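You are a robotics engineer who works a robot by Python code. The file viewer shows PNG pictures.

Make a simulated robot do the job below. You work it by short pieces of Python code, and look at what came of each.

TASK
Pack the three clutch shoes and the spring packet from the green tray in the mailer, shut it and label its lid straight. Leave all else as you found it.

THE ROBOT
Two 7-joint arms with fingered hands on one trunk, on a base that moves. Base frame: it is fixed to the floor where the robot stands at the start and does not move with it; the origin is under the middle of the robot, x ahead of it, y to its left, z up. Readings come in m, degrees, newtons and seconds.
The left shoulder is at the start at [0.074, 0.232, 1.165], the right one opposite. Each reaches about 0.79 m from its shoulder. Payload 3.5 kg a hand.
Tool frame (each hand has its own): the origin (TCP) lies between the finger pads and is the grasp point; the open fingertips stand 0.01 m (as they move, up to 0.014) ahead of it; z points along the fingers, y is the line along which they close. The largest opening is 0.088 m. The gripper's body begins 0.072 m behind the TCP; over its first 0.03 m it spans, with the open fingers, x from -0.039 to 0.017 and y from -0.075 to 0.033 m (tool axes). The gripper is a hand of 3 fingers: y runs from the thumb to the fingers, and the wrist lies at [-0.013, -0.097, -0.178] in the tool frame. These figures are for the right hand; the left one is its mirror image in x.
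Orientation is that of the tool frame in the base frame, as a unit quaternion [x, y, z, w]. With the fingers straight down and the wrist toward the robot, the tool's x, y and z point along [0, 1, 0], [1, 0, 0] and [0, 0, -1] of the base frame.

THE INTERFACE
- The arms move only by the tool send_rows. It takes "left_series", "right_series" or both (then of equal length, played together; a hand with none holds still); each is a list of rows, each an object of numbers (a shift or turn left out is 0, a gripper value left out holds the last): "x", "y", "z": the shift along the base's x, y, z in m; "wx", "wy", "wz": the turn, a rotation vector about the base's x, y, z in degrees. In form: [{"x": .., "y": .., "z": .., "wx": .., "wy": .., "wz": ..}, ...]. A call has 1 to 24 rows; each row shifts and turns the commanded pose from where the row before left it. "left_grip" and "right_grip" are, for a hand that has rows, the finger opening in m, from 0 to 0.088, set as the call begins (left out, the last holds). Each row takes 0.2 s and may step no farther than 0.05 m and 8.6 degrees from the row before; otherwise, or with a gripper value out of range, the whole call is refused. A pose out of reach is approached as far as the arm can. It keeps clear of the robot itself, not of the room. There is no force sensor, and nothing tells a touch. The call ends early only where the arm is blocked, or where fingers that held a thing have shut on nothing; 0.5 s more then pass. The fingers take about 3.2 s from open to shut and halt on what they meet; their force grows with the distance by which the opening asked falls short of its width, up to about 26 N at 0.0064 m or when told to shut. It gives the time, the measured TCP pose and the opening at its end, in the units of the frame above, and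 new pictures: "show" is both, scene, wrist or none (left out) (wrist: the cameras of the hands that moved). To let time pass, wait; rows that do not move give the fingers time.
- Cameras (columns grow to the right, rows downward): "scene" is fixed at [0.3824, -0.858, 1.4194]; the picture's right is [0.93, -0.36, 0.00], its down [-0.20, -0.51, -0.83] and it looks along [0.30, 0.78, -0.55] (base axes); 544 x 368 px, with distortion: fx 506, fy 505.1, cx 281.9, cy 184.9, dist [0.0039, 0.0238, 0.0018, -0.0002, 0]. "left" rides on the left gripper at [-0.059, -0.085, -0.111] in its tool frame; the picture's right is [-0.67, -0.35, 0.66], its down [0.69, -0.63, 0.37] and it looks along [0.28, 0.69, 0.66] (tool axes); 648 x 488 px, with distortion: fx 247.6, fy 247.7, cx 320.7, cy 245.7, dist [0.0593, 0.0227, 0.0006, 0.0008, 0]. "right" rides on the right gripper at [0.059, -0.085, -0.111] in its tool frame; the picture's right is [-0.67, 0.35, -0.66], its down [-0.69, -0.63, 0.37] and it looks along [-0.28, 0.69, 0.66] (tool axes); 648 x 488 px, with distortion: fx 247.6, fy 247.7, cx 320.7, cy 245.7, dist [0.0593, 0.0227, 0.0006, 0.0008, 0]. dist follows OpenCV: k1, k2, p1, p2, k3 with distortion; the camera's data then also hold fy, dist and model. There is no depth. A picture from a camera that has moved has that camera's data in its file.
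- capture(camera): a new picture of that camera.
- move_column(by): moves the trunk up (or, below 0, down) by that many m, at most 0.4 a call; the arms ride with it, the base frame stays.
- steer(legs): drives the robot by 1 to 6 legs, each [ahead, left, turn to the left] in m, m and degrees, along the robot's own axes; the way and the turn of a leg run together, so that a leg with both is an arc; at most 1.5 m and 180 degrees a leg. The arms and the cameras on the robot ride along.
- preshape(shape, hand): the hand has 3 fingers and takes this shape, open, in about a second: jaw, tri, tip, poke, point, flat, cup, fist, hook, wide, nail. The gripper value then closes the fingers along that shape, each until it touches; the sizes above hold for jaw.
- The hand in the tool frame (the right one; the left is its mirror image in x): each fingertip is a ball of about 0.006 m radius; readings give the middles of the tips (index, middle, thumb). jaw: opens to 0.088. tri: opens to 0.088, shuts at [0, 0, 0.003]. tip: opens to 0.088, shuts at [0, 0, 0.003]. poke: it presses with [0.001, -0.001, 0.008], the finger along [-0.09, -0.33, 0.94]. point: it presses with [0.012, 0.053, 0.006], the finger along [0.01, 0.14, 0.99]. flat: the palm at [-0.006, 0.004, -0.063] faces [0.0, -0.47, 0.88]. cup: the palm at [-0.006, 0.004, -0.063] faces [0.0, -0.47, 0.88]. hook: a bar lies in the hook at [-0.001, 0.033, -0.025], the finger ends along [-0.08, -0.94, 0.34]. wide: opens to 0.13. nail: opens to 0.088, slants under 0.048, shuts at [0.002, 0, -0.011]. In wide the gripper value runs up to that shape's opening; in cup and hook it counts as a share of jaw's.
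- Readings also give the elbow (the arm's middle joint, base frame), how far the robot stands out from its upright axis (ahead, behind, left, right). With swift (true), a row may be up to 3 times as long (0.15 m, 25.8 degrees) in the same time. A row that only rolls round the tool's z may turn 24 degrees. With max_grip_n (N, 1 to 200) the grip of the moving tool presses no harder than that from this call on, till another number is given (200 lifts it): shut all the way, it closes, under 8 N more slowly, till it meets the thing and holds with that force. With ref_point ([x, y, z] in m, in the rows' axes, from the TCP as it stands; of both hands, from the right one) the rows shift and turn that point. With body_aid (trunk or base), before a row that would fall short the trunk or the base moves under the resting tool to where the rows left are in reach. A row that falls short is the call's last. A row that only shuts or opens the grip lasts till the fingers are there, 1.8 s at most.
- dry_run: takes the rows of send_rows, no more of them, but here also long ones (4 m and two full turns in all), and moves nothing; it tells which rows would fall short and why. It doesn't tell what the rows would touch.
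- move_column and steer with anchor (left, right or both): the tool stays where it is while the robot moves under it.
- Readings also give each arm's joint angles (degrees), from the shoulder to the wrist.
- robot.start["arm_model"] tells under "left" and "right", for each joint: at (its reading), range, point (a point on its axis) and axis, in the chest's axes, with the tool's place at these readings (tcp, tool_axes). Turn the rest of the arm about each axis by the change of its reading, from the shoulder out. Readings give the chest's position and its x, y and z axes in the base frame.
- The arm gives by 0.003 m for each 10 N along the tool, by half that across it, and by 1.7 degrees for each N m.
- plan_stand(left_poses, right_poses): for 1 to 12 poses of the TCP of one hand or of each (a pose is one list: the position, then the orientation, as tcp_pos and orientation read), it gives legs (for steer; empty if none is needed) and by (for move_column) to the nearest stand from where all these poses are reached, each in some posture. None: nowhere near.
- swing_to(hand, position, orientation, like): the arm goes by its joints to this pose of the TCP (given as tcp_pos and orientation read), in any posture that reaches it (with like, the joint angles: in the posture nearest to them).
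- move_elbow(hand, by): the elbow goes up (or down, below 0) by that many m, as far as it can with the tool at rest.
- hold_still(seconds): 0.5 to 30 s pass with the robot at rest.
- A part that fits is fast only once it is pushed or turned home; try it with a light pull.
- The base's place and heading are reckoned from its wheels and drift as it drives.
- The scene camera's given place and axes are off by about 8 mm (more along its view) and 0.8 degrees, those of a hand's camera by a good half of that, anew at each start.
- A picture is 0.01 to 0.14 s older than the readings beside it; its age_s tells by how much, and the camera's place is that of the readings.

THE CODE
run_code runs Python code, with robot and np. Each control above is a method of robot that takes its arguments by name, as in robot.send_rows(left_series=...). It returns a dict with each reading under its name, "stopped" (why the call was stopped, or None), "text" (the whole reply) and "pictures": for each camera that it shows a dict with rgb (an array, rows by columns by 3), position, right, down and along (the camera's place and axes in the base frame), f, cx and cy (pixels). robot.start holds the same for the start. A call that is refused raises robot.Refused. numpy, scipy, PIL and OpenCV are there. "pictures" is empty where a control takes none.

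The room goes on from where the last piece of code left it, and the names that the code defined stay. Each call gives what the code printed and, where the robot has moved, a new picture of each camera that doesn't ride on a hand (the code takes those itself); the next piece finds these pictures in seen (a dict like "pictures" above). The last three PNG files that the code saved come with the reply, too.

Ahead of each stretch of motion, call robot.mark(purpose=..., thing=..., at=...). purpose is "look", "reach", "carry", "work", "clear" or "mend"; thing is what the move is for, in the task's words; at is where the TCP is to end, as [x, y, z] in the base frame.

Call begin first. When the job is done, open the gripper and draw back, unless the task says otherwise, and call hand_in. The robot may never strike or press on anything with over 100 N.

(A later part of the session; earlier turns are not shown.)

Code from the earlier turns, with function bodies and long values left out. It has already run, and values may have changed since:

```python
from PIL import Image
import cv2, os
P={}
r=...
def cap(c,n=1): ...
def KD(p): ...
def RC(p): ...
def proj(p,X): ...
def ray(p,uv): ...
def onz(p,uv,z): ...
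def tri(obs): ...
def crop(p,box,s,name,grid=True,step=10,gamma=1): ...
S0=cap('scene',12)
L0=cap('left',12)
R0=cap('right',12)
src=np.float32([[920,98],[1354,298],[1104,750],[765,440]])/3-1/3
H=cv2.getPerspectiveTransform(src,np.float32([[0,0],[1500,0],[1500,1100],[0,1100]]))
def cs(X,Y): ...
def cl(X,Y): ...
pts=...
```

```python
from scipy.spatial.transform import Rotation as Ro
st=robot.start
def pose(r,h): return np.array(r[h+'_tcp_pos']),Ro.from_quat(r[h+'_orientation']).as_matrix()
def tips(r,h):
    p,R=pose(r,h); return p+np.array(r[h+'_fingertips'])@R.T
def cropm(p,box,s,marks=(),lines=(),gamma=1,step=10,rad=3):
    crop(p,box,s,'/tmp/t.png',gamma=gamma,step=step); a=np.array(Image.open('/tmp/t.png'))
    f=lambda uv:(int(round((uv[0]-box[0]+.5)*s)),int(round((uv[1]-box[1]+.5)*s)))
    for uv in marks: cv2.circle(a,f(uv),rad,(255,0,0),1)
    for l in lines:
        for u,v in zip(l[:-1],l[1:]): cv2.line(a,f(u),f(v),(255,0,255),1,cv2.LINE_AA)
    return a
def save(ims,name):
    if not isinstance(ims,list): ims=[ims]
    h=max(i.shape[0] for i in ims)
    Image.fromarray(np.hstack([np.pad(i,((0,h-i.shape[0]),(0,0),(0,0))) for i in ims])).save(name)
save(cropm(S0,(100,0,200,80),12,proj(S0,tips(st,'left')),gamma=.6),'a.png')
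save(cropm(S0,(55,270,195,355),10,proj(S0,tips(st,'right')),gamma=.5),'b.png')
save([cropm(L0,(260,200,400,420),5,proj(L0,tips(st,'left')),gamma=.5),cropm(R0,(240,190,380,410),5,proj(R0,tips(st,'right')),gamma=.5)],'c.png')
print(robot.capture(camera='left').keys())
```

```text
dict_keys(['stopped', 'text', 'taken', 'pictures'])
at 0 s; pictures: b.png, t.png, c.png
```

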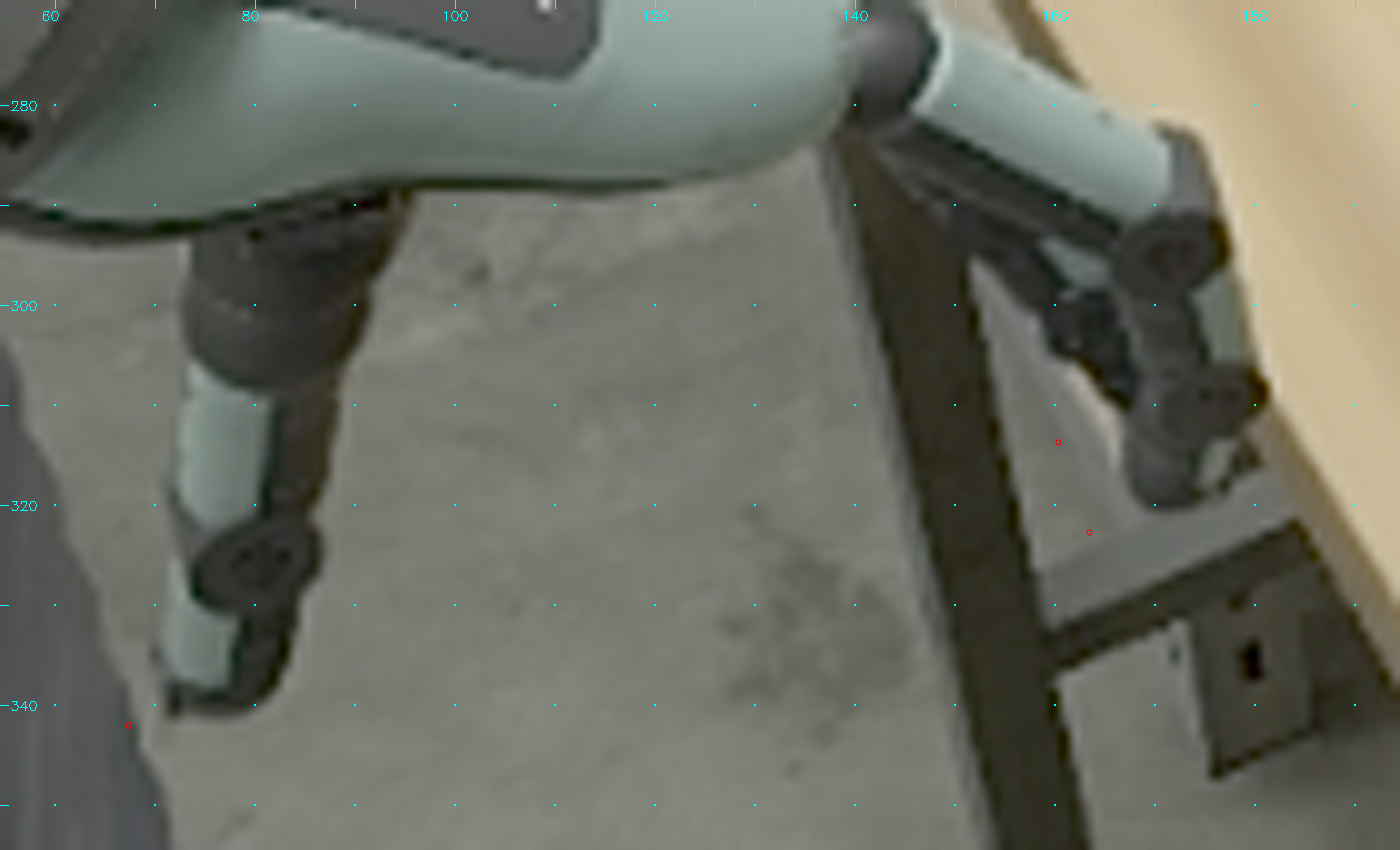

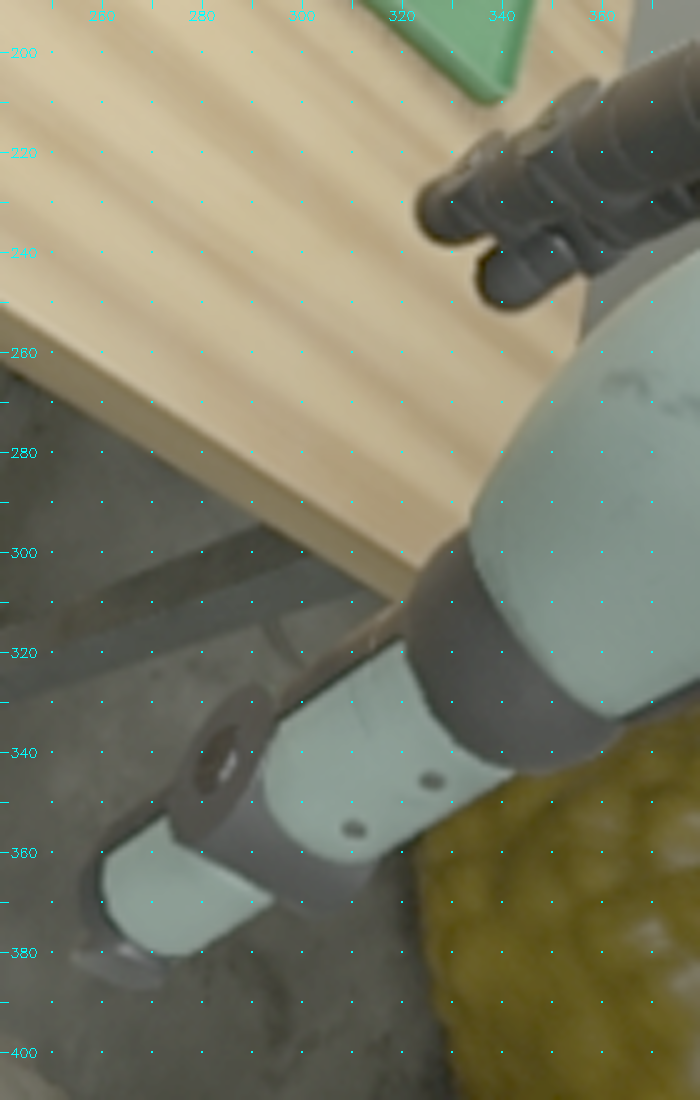

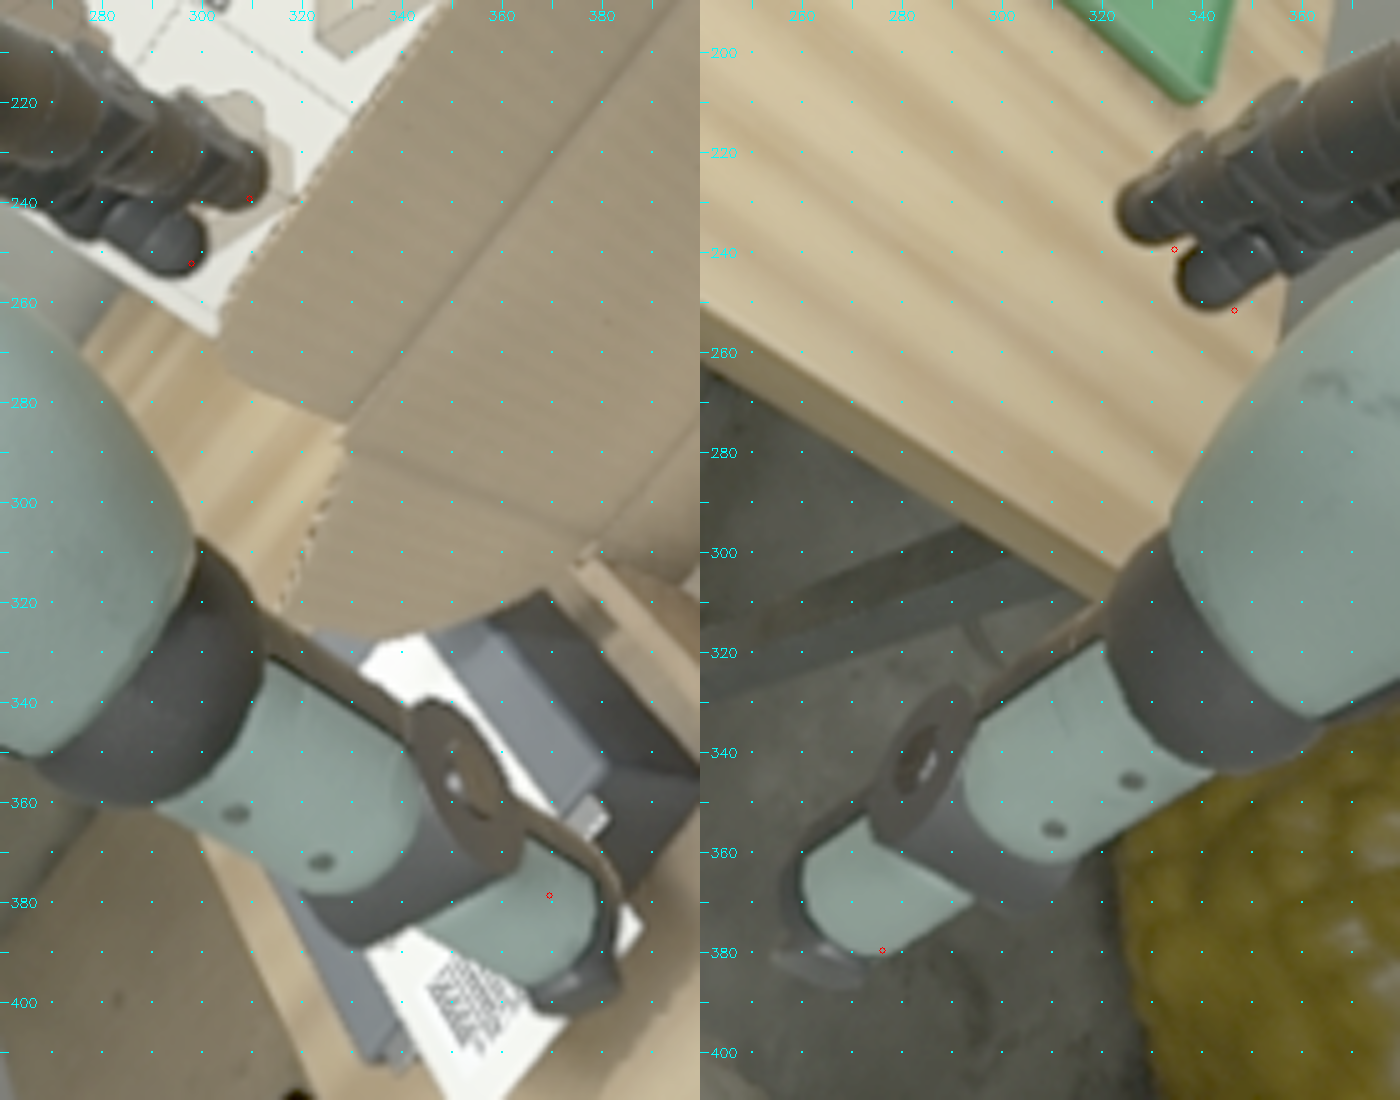

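```python
def cropa(p,box,s,grid=True,step=10,gamma=1):
    x0,y0,x1,y1=box
    img=p['rgb'] if isinstance(p,dict) else p
    a=img[y0:y1,x0:x1]
    if gamma!=1: a=(255*(a/255.)**gamma).astype(np.uint8)
    a=cv2.resize(a,None,fx=s,fy=s,interpolation=cv2.INTER_CUBIC).copy()
    if grid:
        for x in range((x0//step+1)*step,x1,step):
            X=int((x-x0+.5)*s); cv2.line(a,(X,0),(X,8),(0,255,255),1); 
            if x%(2*step)==0: cv2.putText(a,str(x),(X-14,20),0,.45,(0,255,255),1)
            for y in range((y0//step+1)*step,y1,step):
                Y=int((y-y0+.5)*s); a[Y-1:Y+1,X-1:X+1]=(0,255,255)
        for y in range((y0//step+1)*step,y1,step):
            Y=int((y-y0+.5)*s); cv2.line(a,(0,Y),(8,Y),(0,255,255),1)
            if y%(2*step)==0: cv2.putText(a,str(y),(10,Y+5),0,.45,(0,255,255),1)
    return a
def cropm(p,box,s,marks=(),lines=(),gamma=1,step=10,rad=3,grid=True):
    a=cropa(p,box,s,gamma=gamma,step=step,grid=grid)
    f=lambda uv:(int(round(np.clip((uv[0]-box[0]+.5)*s,-1e4,1e4))),int(round(np.clip((uv[1]-box[1]+.5)*s,-1e4,1e4))))
    for uv in marks: cv2.circle(a,f(uv),rad,(255,0,0),1)
    for l in lines:
        for u,v in zip(l[:-1],l[1:]): cv2.line(a,f(u),f(v),(255,0,255),1,cv2.LINE_AA)
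    return a
save(cropm(S0,(100,0,200,80),12,proj(S0,tips(st,'left')),gamma=.6),'a.png')
save(cropm(S0,(250,25,460,260),6),'b.png')
save([cropm(L0,(280,0,480,200),4),cropm(R0,(170,0,350,110),5)],'c.png')
```

```text
at 0 s; pictures: a.png, b.png, c.png
```

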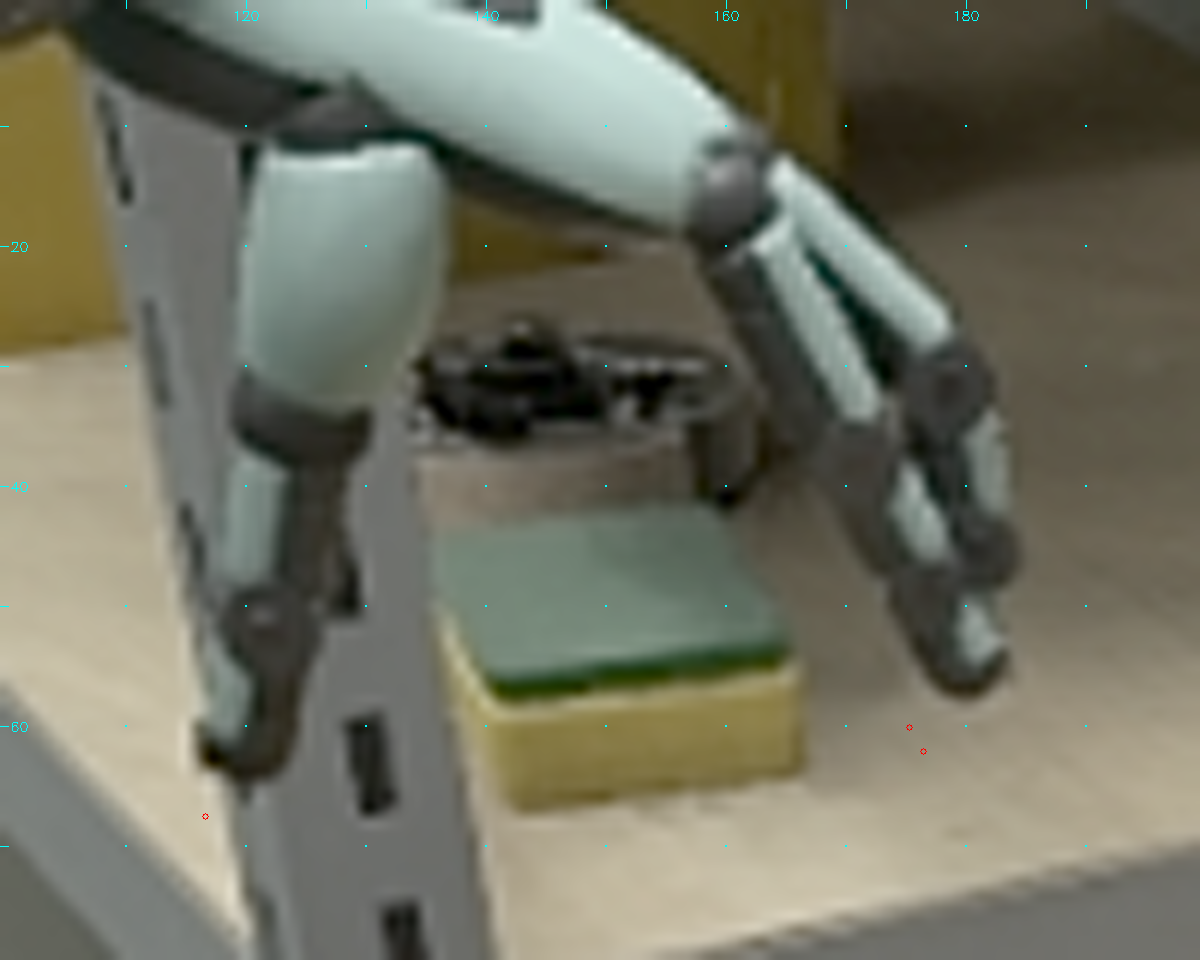

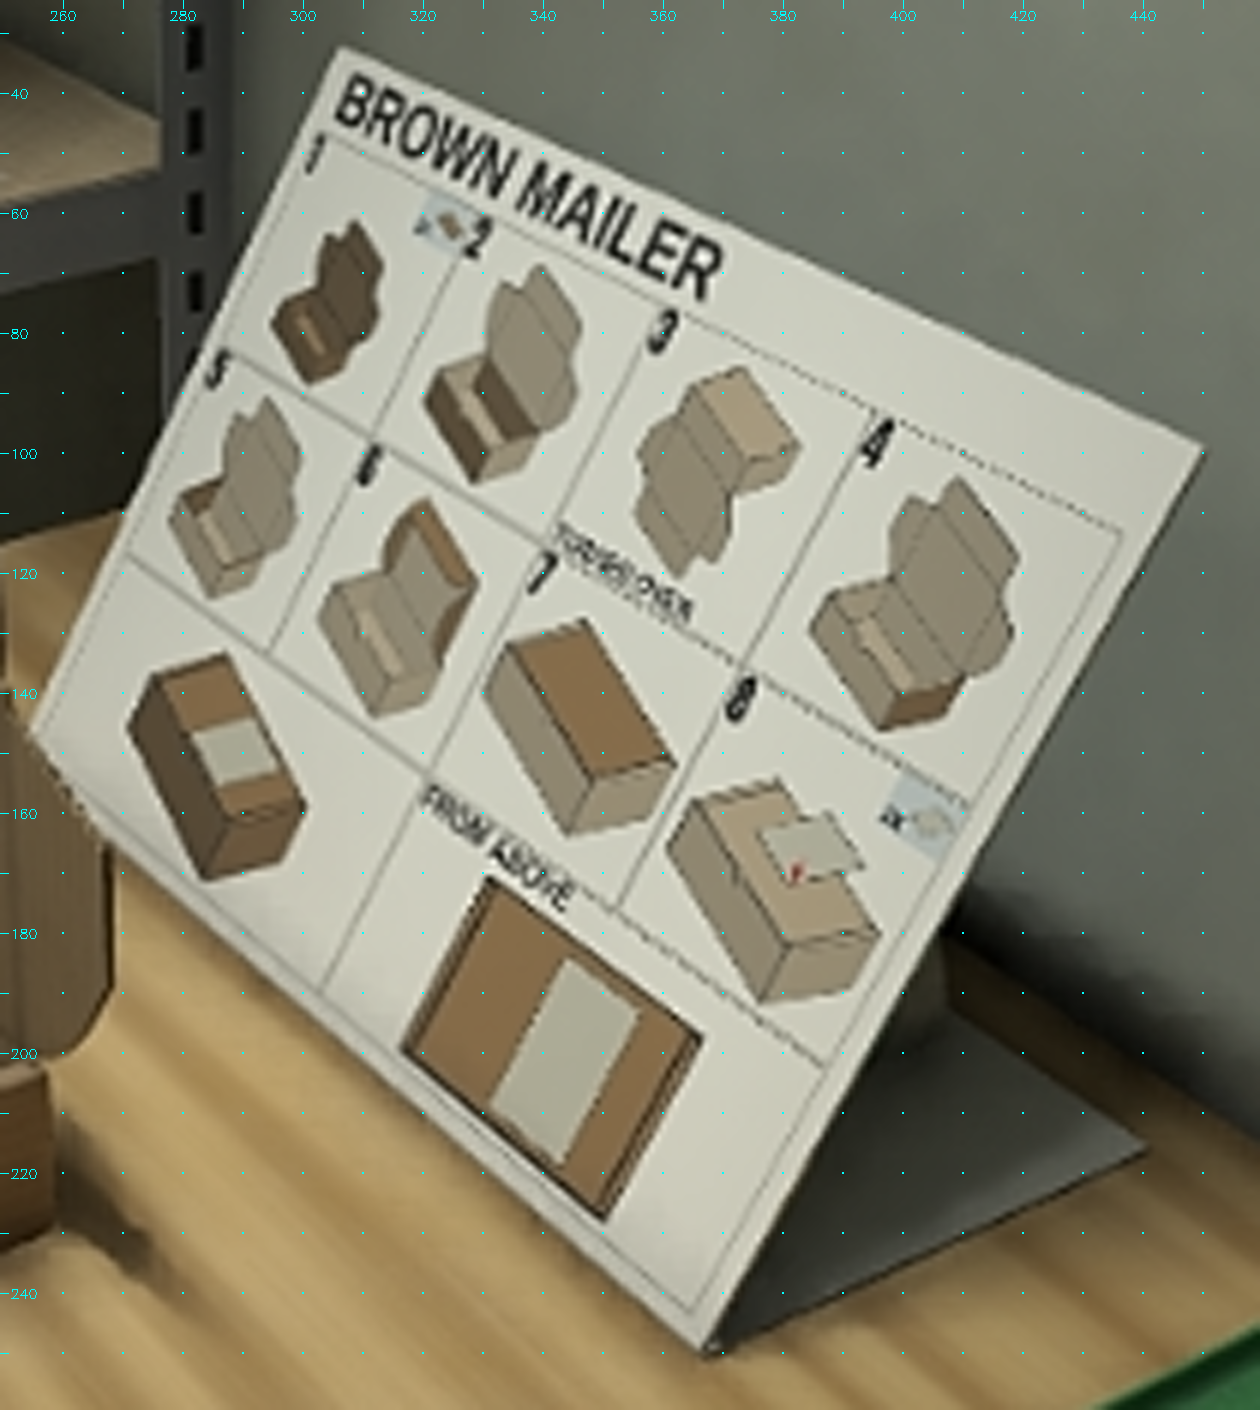

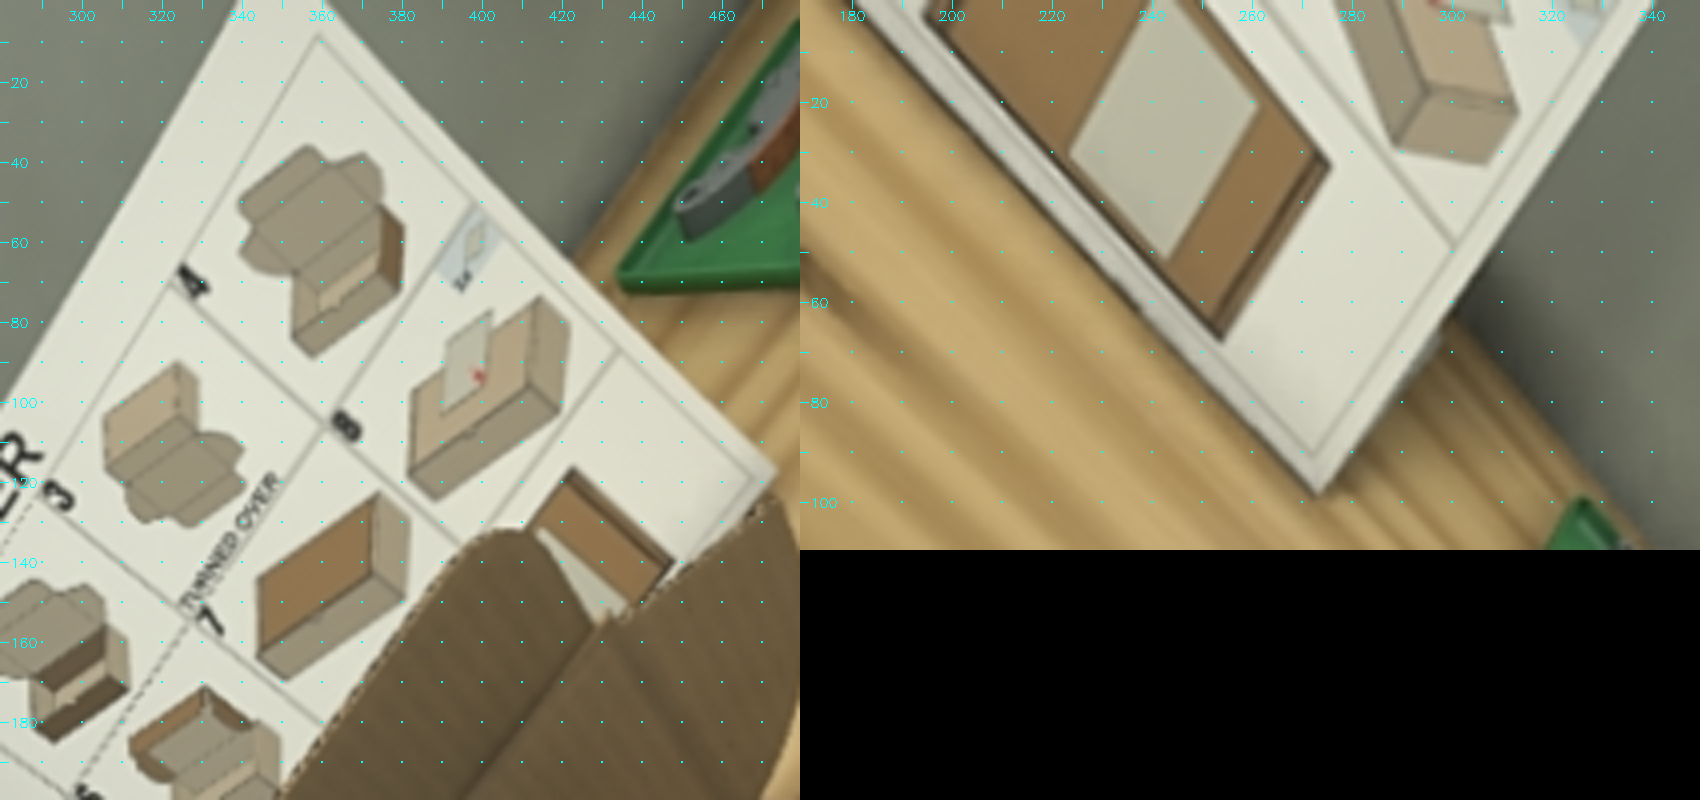

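```python
from scipy.optimize import least_squares
def C(x0,y0,s,ox=0): return lambda X,Y:(x0+(X-ox)/s-.5,y0+Y/s-.5)
S0['cam']='scene';L0['cam']='left';R0['cam']='right'
sc=C(250,25,6);lc=C(280,0,4);rc=C(170,0,5,800)
stt=C(330,230,7);lt=C(420,0,6);rt=C(260,80,8)
pts.update({
'c_frameBR':[(S0,sc(692,1315)),(L0,lc(755,477)),(R0,rc(1314,456))],
'c_frameR':[(S0,sc(826,1068)),(L0,lc(619,351)),(R0,rc(1455,244))],
'c_frameTR':[(S0,sc(1123,533)),(L0,lc(320,35))],
'c_topBR':[(S0,sc(606,1223)),(L0,lc(675,562)),(R0,rc(1222,343))],
'c_topTR':[(S0,sc(704,1038)),(L0,lc(573,466)),(R0,rc(1332,166))],
'c_8corner':[(S0,sc(787,945)),(L0,lc(529,385)),(R0,rc(1425,91))],
'c_x48':[(S0,sc(745,667)),(L0,lc(317,421))],
'c_x37':[(S0,sc(540,544)),(L0,lc(190,622))],
'pk_BL':[(S0,stt(657,299)),(L0,lt(526,276)),(R0,rt(510,384))],
'pk_FL':[(S0,stt(530,370)),(L0,lt(690,257)),(R0,rt(473,452))],
'pk_BR':[(S0,stt(851,463)),(L0,lt(724,38)),(R0,rt(660,549))],
'pk_FR':[(S0,stt(719,535)),(R0,rt(631,622))],
'pk_FLb':[(S0,stt(523,432)),(L0,lt(690,325)),(R0,rt(431,508))],
'sh3_hole':[(S0,stt(1033,156)),(L0,lt(197,293)),(R0,rt(603,245))],
'sh2_hole':[(S0,stt(835,255)),(L0,lt(385,270)),(R0,rt(563,337))],
'sh1_hole':[(S0,stt(338,653)),(R0,rt(506,762))],
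})
pts['card_BR']=[(S0,sc(703,1352)),(L0,lc(779,470)),(R0,rc(1318,495))]
sig={k:1.2 for k in ['FR_top','FL_top','BR_top','BL_top','FR_bot','FL_bot','lidTL','lidTR','flapR_tip','BR_bot','card_BR']}
tl=tips(st,'left');tr=tips(st,'right')
a1=C(100,0,12);a2=C(55,270,10);a3=C(260,200,5);a4=C(240,190,5,700)
known=[(S0,a1(258,742),tl[2],.7),(S0,a1(966,657),tl[0],.7),(S0,a2(232,668),tr[2],.7),(S0,a2(1170,463),tr[1],.7),
(L0,a3(236,178),tl[0],1),(L0,a3(173,244),tl[1],1),(R0,a4(1148,211),tr[0],1),(R0,a4(1208,277),tr[1],1),
(L0,a3(560,920),tl[2],4),(R0,a4(840,885),tr[2],4)]
CAL={c:np.zeros(6) for c in ['scene','left','right']}
def fix(p,cal=None):
    d=(cal or CAL)[p['cam']]; R=RC(p); U,_,Vt=np.linalg.svd(R); R=U@Vt
    q=dict(p); q['position']=p['position']+R.T@d[:3]
    R2=Ro.from_rotvec(d[3:]).as_matrix().T@R
    q['right'],q['down'],q['along']=R2; q['raw']=p; return q
samez=[['FR_bot','FL_bot','BR_bot'],['FR_top','FL_top','BR_top','BL_top'],['pk_BL','pk_FL','pk_BR','pk_FR'],['sh1_hole','sh2_hole','sh3_hole'],['label_FL','label_FR'],['lidTL','lidTR']]
def bundle(verbose=True):
    global CAL,X3
    names=list(pts)
    x0=np.concatenate([CAL[c] for c in ['scene','left','right']]+[tri([(fix(p),uv) for p,uv in pts[k]])[0] for k in names])
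    imgs={}
    for i,k in enumerate(names):
        for p,uv in pts[k]: imgs.setdefault(id(p),[p,[],[],[]]); e=imgs[id(p)]; e[1].append(i);e[2].append(uv);e[3].append(sig.get(k,.5))
    def res(x):
        cal={'scene':x[:6],'left':x[6:12],'right':x[12:18]};X=x[18:].reshape(-1,3);r=[]
        r.append(x[:6]/np.array([.008,.008,.012,.014,.014,.014]))
        for o in (6,12): r.append(x[o:o+6]/np.array([.0045,.0045,.006,.008,.008,.008]))
        for p,ii,uv,s in imgs.values():
            r.append(((proj(fix(p,cal),X[ii])-np.array(uv))/np.array(s)[:,None]).ravel())
        for p,uv,Xk,s in known: r.append((proj(fix(p,cal),Xk)[0]-uv)/s)
        for g in samez:
            z=np.array([X[names.index(k),2] for k in g]); r.append((z-z.mean())/.001)
        return np.concatenate(r)
    s=least_squares(res,x0,loss='soft_l1',x_scale=.01)
    x=s.x;CAL={'scene':x[:6],'left':x[6:12],'right':x[12:18]}
    X3=dict(zip(names,x[18:].reshape(-1,3)))
    cov=np.linalg.inv(s.jac.T@s.jac); sd=np.sqrt(np.diag(cov))
    for i,c in enumerate(CAL): print(c,(CAL[c][:3]*1000).round(1),np.degrees(CAL[c][3:]).round(2),'sd',(sd[6*i:6*i+3]*1000).round(1),np.degrees(sd[6*i+3:6*i+6]).round(2))
    if verbose:
        for i,k in enumerate(names): print(k,X3[k].round(4),(sd[18+3*i:21+3*i]*1000).round(1),[tuple((proj(fix(p),X3[k])[0]-uv).round(1).tolist()) for p,uv in pts[k]])
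        for p,uv,Xk,s_ in known: print(p['cam'],(proj(fix(p),Xk)[0]-uv).round(1))
bundle()
```

```text
scene [-6.  -2.7 -0.6] [-0.99 -0.16  0.39] sd [3.5 3.7 3.1] [0.26 0.27 0.2 ]
left [0.7 0.9 7.2] [-0.6   0.35  0.02] sd [1.2 1.1 1.6] [0.31 0.33 0.2 ]
right [ 3.3  5.4 -2. ] [-0.01  0.14 -0.01] sd [1.2 1.  2. ] [0.24 0.33 0.19]
FR_top [ 0.4715 -0.1605  0.8674] [1.7 1.7 2.2] [(-0.1, -0.5), (0.1, -0.1)]
FL_top [0.4303 0.0483 0.8676] [2.  2.1 2.3] [(0.5, 0.0), (0.1, 0.2)]
BR_top [ 0.6012 -0.1366  0.8677] [2.3 1.9 2.2] [(-0.2, 0.8), (-0.3, -0.0)]
BL_top [0.5586 0.0749 0.8676] [2.6 2.7 2.3] [(-0.1, -0.0), (-0.0, -0.1)]
BL_floor [0.5573 0.0673 0.8081] [2.3 2.3 3. ] [(-0.1, 0.0), (-0.0, -0.0)]
FR_bot [ 0.4709 -0.1641  0.8052] [1.8 1.8 2.1] [(-0.3, 0.2), (-0.2, 0.1), (0.0, 0.2)]
FL_bot [0.4291 0.0515 0.8048] [2.3 2.4 2.4] [(-0.2, -1.2), (0.3, -0.2)]
lidTL [0.5616 0.0657 0.9911] [2.2 2.3 2.1] [(0.1, -0.1), (0.1, 0.1)]
lidTR [ 0.5996 -0.1245  0.9911] [2.  1.5 1.9] [(0.1, -0.1), (0.1, 0.0)]
flapR_tip [ 0.6105 -0.1773  0.9708] [2.  1.6 2.1] [(0.3, -0.3), (0.2, 0.2)]
label_FL [0.4527 0.1825 0.8772] [2.1 3.1 3.2] [(0.3, 0.3), (-0.1, 0.1)]
label_FR [0.4689 0.1084 0.8764] [1.9 2.3 3. ] [(-0.2, -0.3), (0.0, -0.1)]
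card_BR [ 0.7638 -0.2667  0.8062] [3.3 2.1 3. ] [(-0.1, 0.2), (-0.0, 0.2), (0.4, -0.2)]
BR_bot [ 0.6017 -0.1389  0.805 ] [3.  2.6 2.4] [(0.1, 0.2), (-0.0, -0.0)]
c_frameBR [ 0.7646 -0.2574  0.8139] [2.7 1.7 2.3] [(-0.1, -0.1), (-0.1, -0.0), (-0.0, 0.2)]
c_frameR [ 0.8075 -0.2477  0.8882] [2.6 1.6 2.2] [(-0.1, -0.0), (-0.1, -0.2), (-0.1, 0.1)]
c_frameTR [ 0.8936 -0.2311  1.0385] [2.7 1.8 2.3] [(-0.1, 0.6), (-0.4, -0.2)]
c_topBR [ 0.7591 -0.2124  0.8165] [2.6 1.8 2.3] [(0.1, 0.1), (0.0, -0.2), (-0.2, -0.1)]
c_topTR [ 0.7914 -0.206   0.8752] [2.5 1.7 2.1] [(0.1, 0.1), (0.0, 0.0), (-0.0, -0.1)]
c_8corner [ 0.8126 -0.2132  0.9081] [2.5 1.6 2.2] [(0.1, 0.5), (0.1, 0.1), (0.0, -0.4)]
c_x48 [ 0.8333 -0.1411  0.9654] [2.6 2.  2.5] [(0.2, -1.1), (0.7, 0.3)]
c_x37 [ 0.8113 -0.0424  0.9639] [2.5 1.8 2.2] [(-0.0, 0.0), (-0.0, -0.0)]
pk_BL [ 0.8107 -0.37    0.828 ] [3.  1.8 2.5] [(0.1, 0.0), (0.0, 0.1), (-0.0, 0.1)]
pk_FL [ 0.7711 -0.3773  0.8272] [2.8 1.8 2.4] [(-0.1, -0.5), (-0.0, 0.1), (0.3, 0.7)]
pk_BR [ 0.8215 -0.4293  0.8272] [3.2 1.8 2.6] [(-0.0, 0.1), (-0.1, -0.2), (-0.4, -0.2)]
pk_FR [ 0.7815 -0.4364  0.8273] [3.  1.8 2.6] [(-0.0, 0.1), (0.1, -0.1)]
pk_FLb [ 0.7725 -0.378   0.8064] [2.9 1.8 2.5] [(0.2, -0.2), (0.1, 0.0), (-0.3, 0.1)]
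sh3_hole [ 0.9279 -0.3591  0.8253] [3.8 2.  2.8] [(-0.1, 0.0), (-0.0, 0.1), (0.7, -0.1)]
sh2_hole [ 0.8609 -0.3706  0.8257] [3.3 1.9 2.7] [(0.0, -0.2), (0.1, 0.2), (0.2, 0.2)]
sh1_hole [ 0.6884 -0.4334  0.8257] [2.4 1.6 2.5] [(0.1, -0.0), (-0.1, 0.1)]
scene [-0.6 -0.2]
scene [0.2 1. ]
scene [-0.7 -0.4]
scene [0.4 0.4]
left [-0.3 -0.2]
left [0.4 0.3]
right [0.1 0.4]
right [-0.  -0.5]
left [-2.4 -1.8]
right [ 1.6 -1.5]
at 0 s; pictures: none, as the robot has not moved
```

```python
def ortho(p,o,ex,ey,xr,yr,res=.0004,gamma=1,gstep=.01,grid=True):
    # picture right = ex, up = ey
    xs=np.arange(xr[0],xr[1],res);ys=np.arange(yr[1],yr[0],-res)
    G=np.array(o)+xs[None,:,None]*np.array(ex)+ys[:,None,None]*np.array(ey)
    Xc=(G.reshape(-1,3)-p['position'])@RC(p).T
    K,D=KD(p); x=Xc[:,0]/Xc[:,2];y=Xc[:,1]/Xc[:,2];r2=x*x+y*y
    k=1+D[0]*r2+D[1]*r2**2
    u=K[0,0]*(x*k+2*D[2]*x*y+D[3]*(r2+2*x*x))+K[0,2];v=K[1,1]*(y*k+D[2]*(r2+2*y*y)+2*D[3]*x*y)+K[1,2]
    u[Xc[:,2]<=0]=-9
    a=cv2.remap(p['rgb'],u.reshape(G.shape[:2]).astype(np.float32),v.reshape(G.shape[:2]).astype(np.float32),cv2.INTER_CUBIC)
    if gamma!=1: a=(255*(a/255.)**gamma).astype(np.uint8)
    if grid:
        gx=np.arange(np.ceil(xr[0]/gstep),xr[1]/gstep);gy=np.arange(np.ceil(yr[0]/gstep),yr[1]/gstep)
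        for i in gx:
            X=int(round((i*gstep-xr[0])/res))
            if i%2==0: cv2.putText(a,'%d'%round(i*gstep*1000),(X-12,14),0,.4,(0,255,255),1)
            for j in gy:
                Y=int(round((yr[1]-j*gstep)/res)); a[max(Y-1,0):Y+1,max(X-1,0):X+1]=(0,255,255)
        for j in gy:
            if j%2==0: cv2.putText(a,'%d'%round(j*gstep*1000),(2,int((yr[1]-j*gstep)/res)+4),0,.4,(0,255,255),1)
    return a
ex,ey,ez=np.eye(3)
save(ortho(fix(S0),[0,0,.8257],ex,ey,(.62,1.0),(-.53,-.3),.0003),'a.png')
v=(X3['FL_top']-X3['FR_top']+X3['BL_top']-X3['BR_top']+X3['FL_bot']-X3['FR_bot']+X3['lidTL']-X3['lidTR'])
yaw=np.arctan2(-v[0],v[1]);print(np.degrees(yaw))
U=np.array([np.cos(yaw),np.sin(yaw),0]);V=np.array([-np.sin(yaw),np.cos(yaw),0])
O=(X3['BL_top']+X3['BR_top'])/2;O[2]=.805
for k in list(pts)[:14]: print(k,(np.array([U,V,ez])@(X3[k]-O)*1000).round(1))
print(O)
save([ortho(fix(S0),O,-V,ez,(-.17,.17),(-.01,.26),.0004,gamma=.7),ortho(fix(L0),O,-V,ez,(-.17,.17),(-.01,.26),.0004,gamma=.7)],'b.png')
save([ortho(fix(S0),O+ez*.0717,-V,U,(-.27,.13),(-.17,.1),.0005,gamma=.7),ortho(fix(L0),O+ez*.0626,-V,U,(-.27,.13),(-.17,.1),.0005,gamma=.7)],'c.png')
```

```text
11.201801955215146
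FR_top [-131.5 -106.1   62.4]
FL_top [-131.3  106.7   62.6]
BR_top [   0.3 -107.9   62.7]
BL_top [ -0.3 107.9  62.6]
BL_floor [ -3.1 100.6   3.1]
FR_bot [-132.8 -109.6    0.2]
FL_bot [-132.   110.1   -0.2]
lidTL [  0.8  98.3 186.1]
lidTR [  1.2 -95.7 186.1]
flapR_tip [   1.6 -149.6  165.8]
label_FL [-83.3 234.   72.2]
label_FR [-81.8 158.2  71.4]
card_BR [ 134.6 -267.1    1.2]
BR_bot [   0.5 -110.2    0. ]
[ 0.57987746 -0.03082765  0.805     ]
at 0 s; pictures: a.png, b.png, c.png
```

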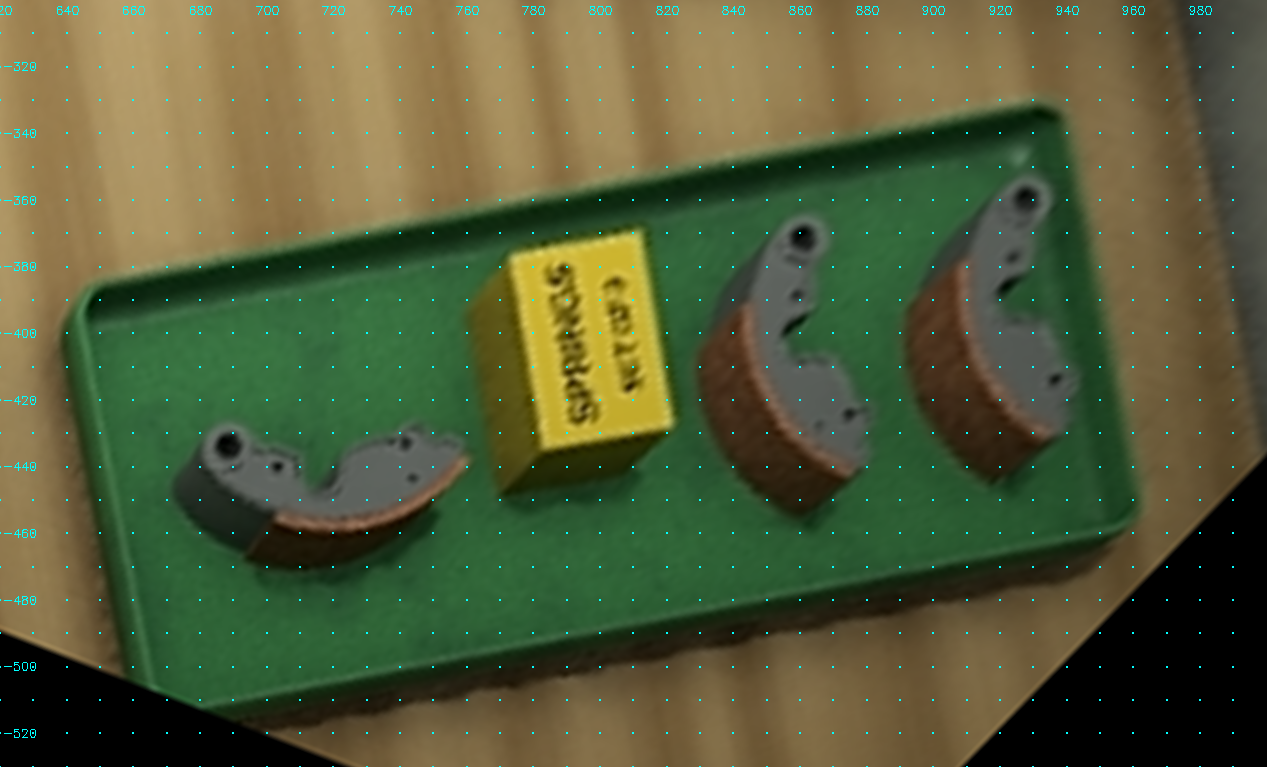

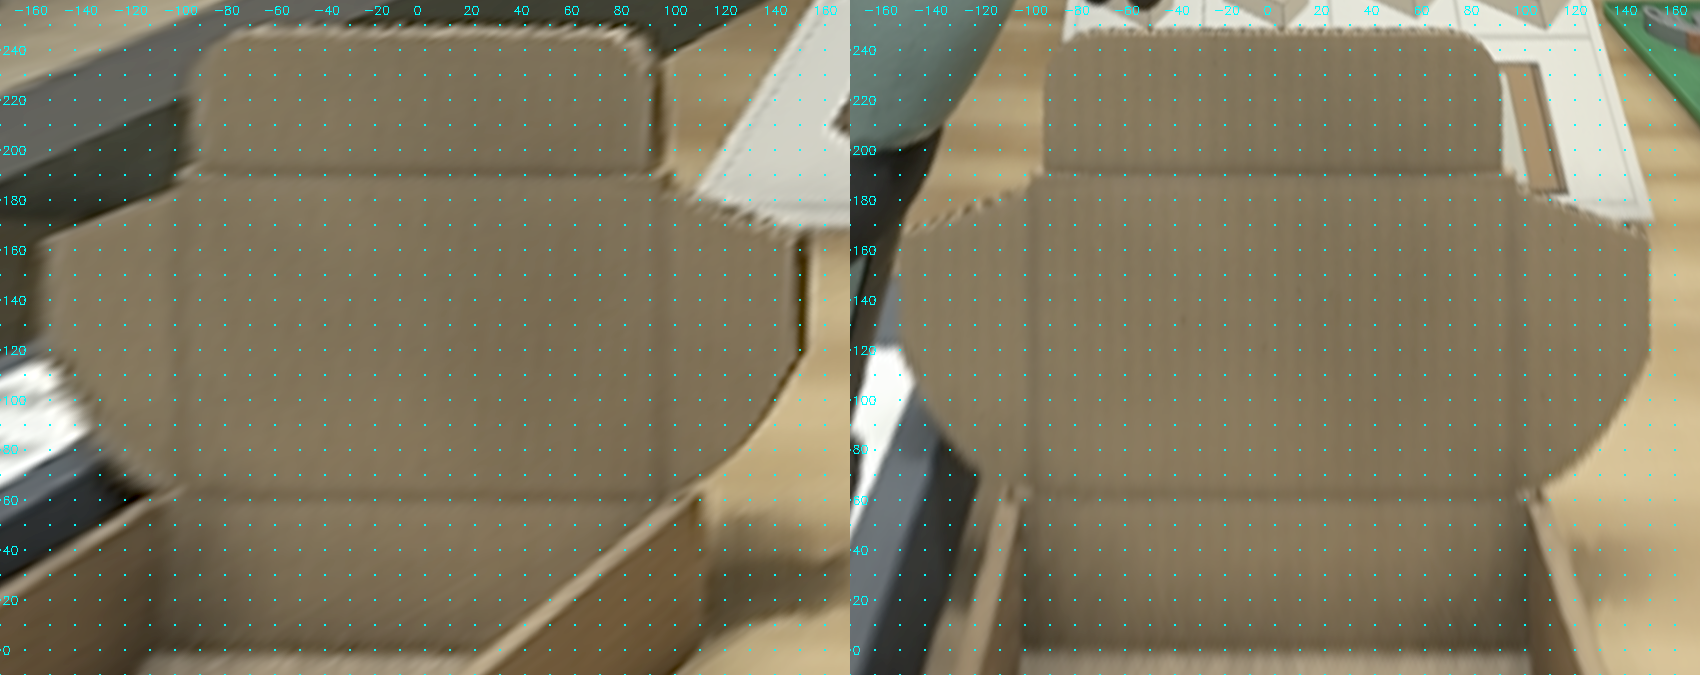

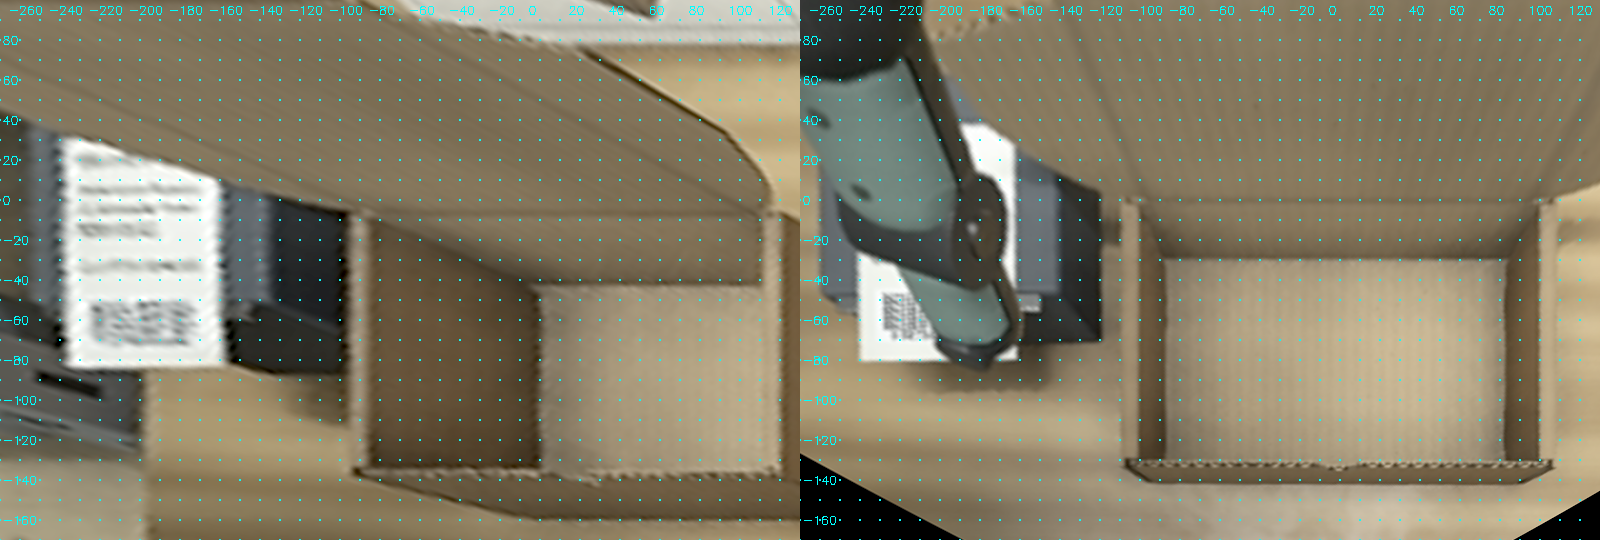

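```python
B=np.array([U,V,ez])
def tob(X): return B@(np.array(X)-O)
def frb(u,v,z): return O+u*U+v*V+z*ez
Sf,Lf,Rf=fix(S0),fix(L0),fix(R0)
for n,p,uv,z in [('tabFL',Sf,(92,161),.805),('tabF',Sf,(216,367),.805),('tabF_r',Rf,(0,107),.805),('tabF_r2',Rf,(323,302),.805),('tabBR',Rf,(373,147),.805),('tabR',Rf,(357,250),.805),('tabB',Sf,(540,268),.805),
 ('grey sack far',Rf,(170,371),.15),('grey sack far',Rf,(170,371),.3),('grey r',Rf,(265,430),.2),('grey l',Rf,(30,450),.2),('yellow',Rf,(380,390),.15),('yellow l',Rf,(325,370),.1),('leg foot',Rf,(192,340),0)]:
    X=onz(p,uv,z);print(n,X.round(3),tob(X).round(3))
def Rdown(yawdeg,tilt=0):
    # tool y heading yawdeg, tilt>0 leans the fingers toward +y tool (wrist lower)
    R=np.array([[0,1,0],[1,0,0],[0,0,-1.]]).T
    return Ro.from_euler('z',yawdeg,degrees=True).as_matrix()@Ro.from_euler('y',-tilt,degrees=True).as_matrix()@R
def PQ(p,R): return [float(a) for a in list(p)+list(Ro.from_matrix(R).as_quat())]
poses=[PQ([.922,-.405,.817],Rdown(20)),PQ([.86,-.417,.817],Rdown(20)),PQ([.796,-.403,.817],Rdown(10)),PQ([.73,-.447,.817],Rdown(100)),PQ(frb(-.065,.06,.015),Rdown(11)),PQ(frb(-.065,-.06,.015),Rdown(101))]
print(robot.plan_stand(right_poses=poses)['text'])
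print(robot.plan_stand(right_poses=poses[:1])['text'])
print(robot.plan_stand(right_poses=poses[3:4])['text'])
save(cropm(R0,(0,100,648,488),2,gamma=.5,step=20),'a.png')
save(cropm(S0,(0,100,250,368),4,gamma=.5,step=20),'b.png')
```

```text
tabFL [0.323 0.242 0.805] [-0.199  0.318  0.   ]
tabF [ 0.447 -0.404  0.805] [-0.203 -0.341  0.   ]
tabF_r [ 0.404 -0.195  0.805] [-0.204 -0.127  0.   ]
tabF_r2 [ 0.479 -0.563  0.805] [-0.202 -0.502  0.   ]
tabBR [ 1.036 -0.505  0.805] [ 0.355 -0.554  0.   ]
tabR [ 0.634 -0.588  0.805] [-0.055 -0.557  0.   ]
tabB [ 1.02  -0.415  0.805] [ 0.357 -0.463  0.   ]
grey sack far [ 0.404 -0.564  0.15 ] [-0.276 -0.489 -0.655]
grey sack far [ 0.381 -0.536  0.3  ] [-0.293 -0.457 -0.505]
grey r [ 0.403 -0.919  0.2  ] [-0.346 -0.837 -0.605]
grey l [ 0.196 -0.44   0.2  ] [-0.456 -0.327 -0.605]
yellow [ 0.815 -1.489  0.15 ] [-0.053 -1.476 -0.655]
yellow l [ 0.729 -1.152  0.1  ] [-0.072 -1.128 -0.705]
leg foot [ 0.537 -0.583  0.   ] [-0.15  -0.534 -0.805]
legs: [[0.15, -0.15, 0.0], [0.0, 0.0, 15.0]]
by: -0.2
legs: [[0.3, -0.075, 0.0]]
by: -0.1
legs: [[0.225, -0.15, 0.0]]
by: -0.1
at 0 s; pictures: scene, a.png, b.png
```

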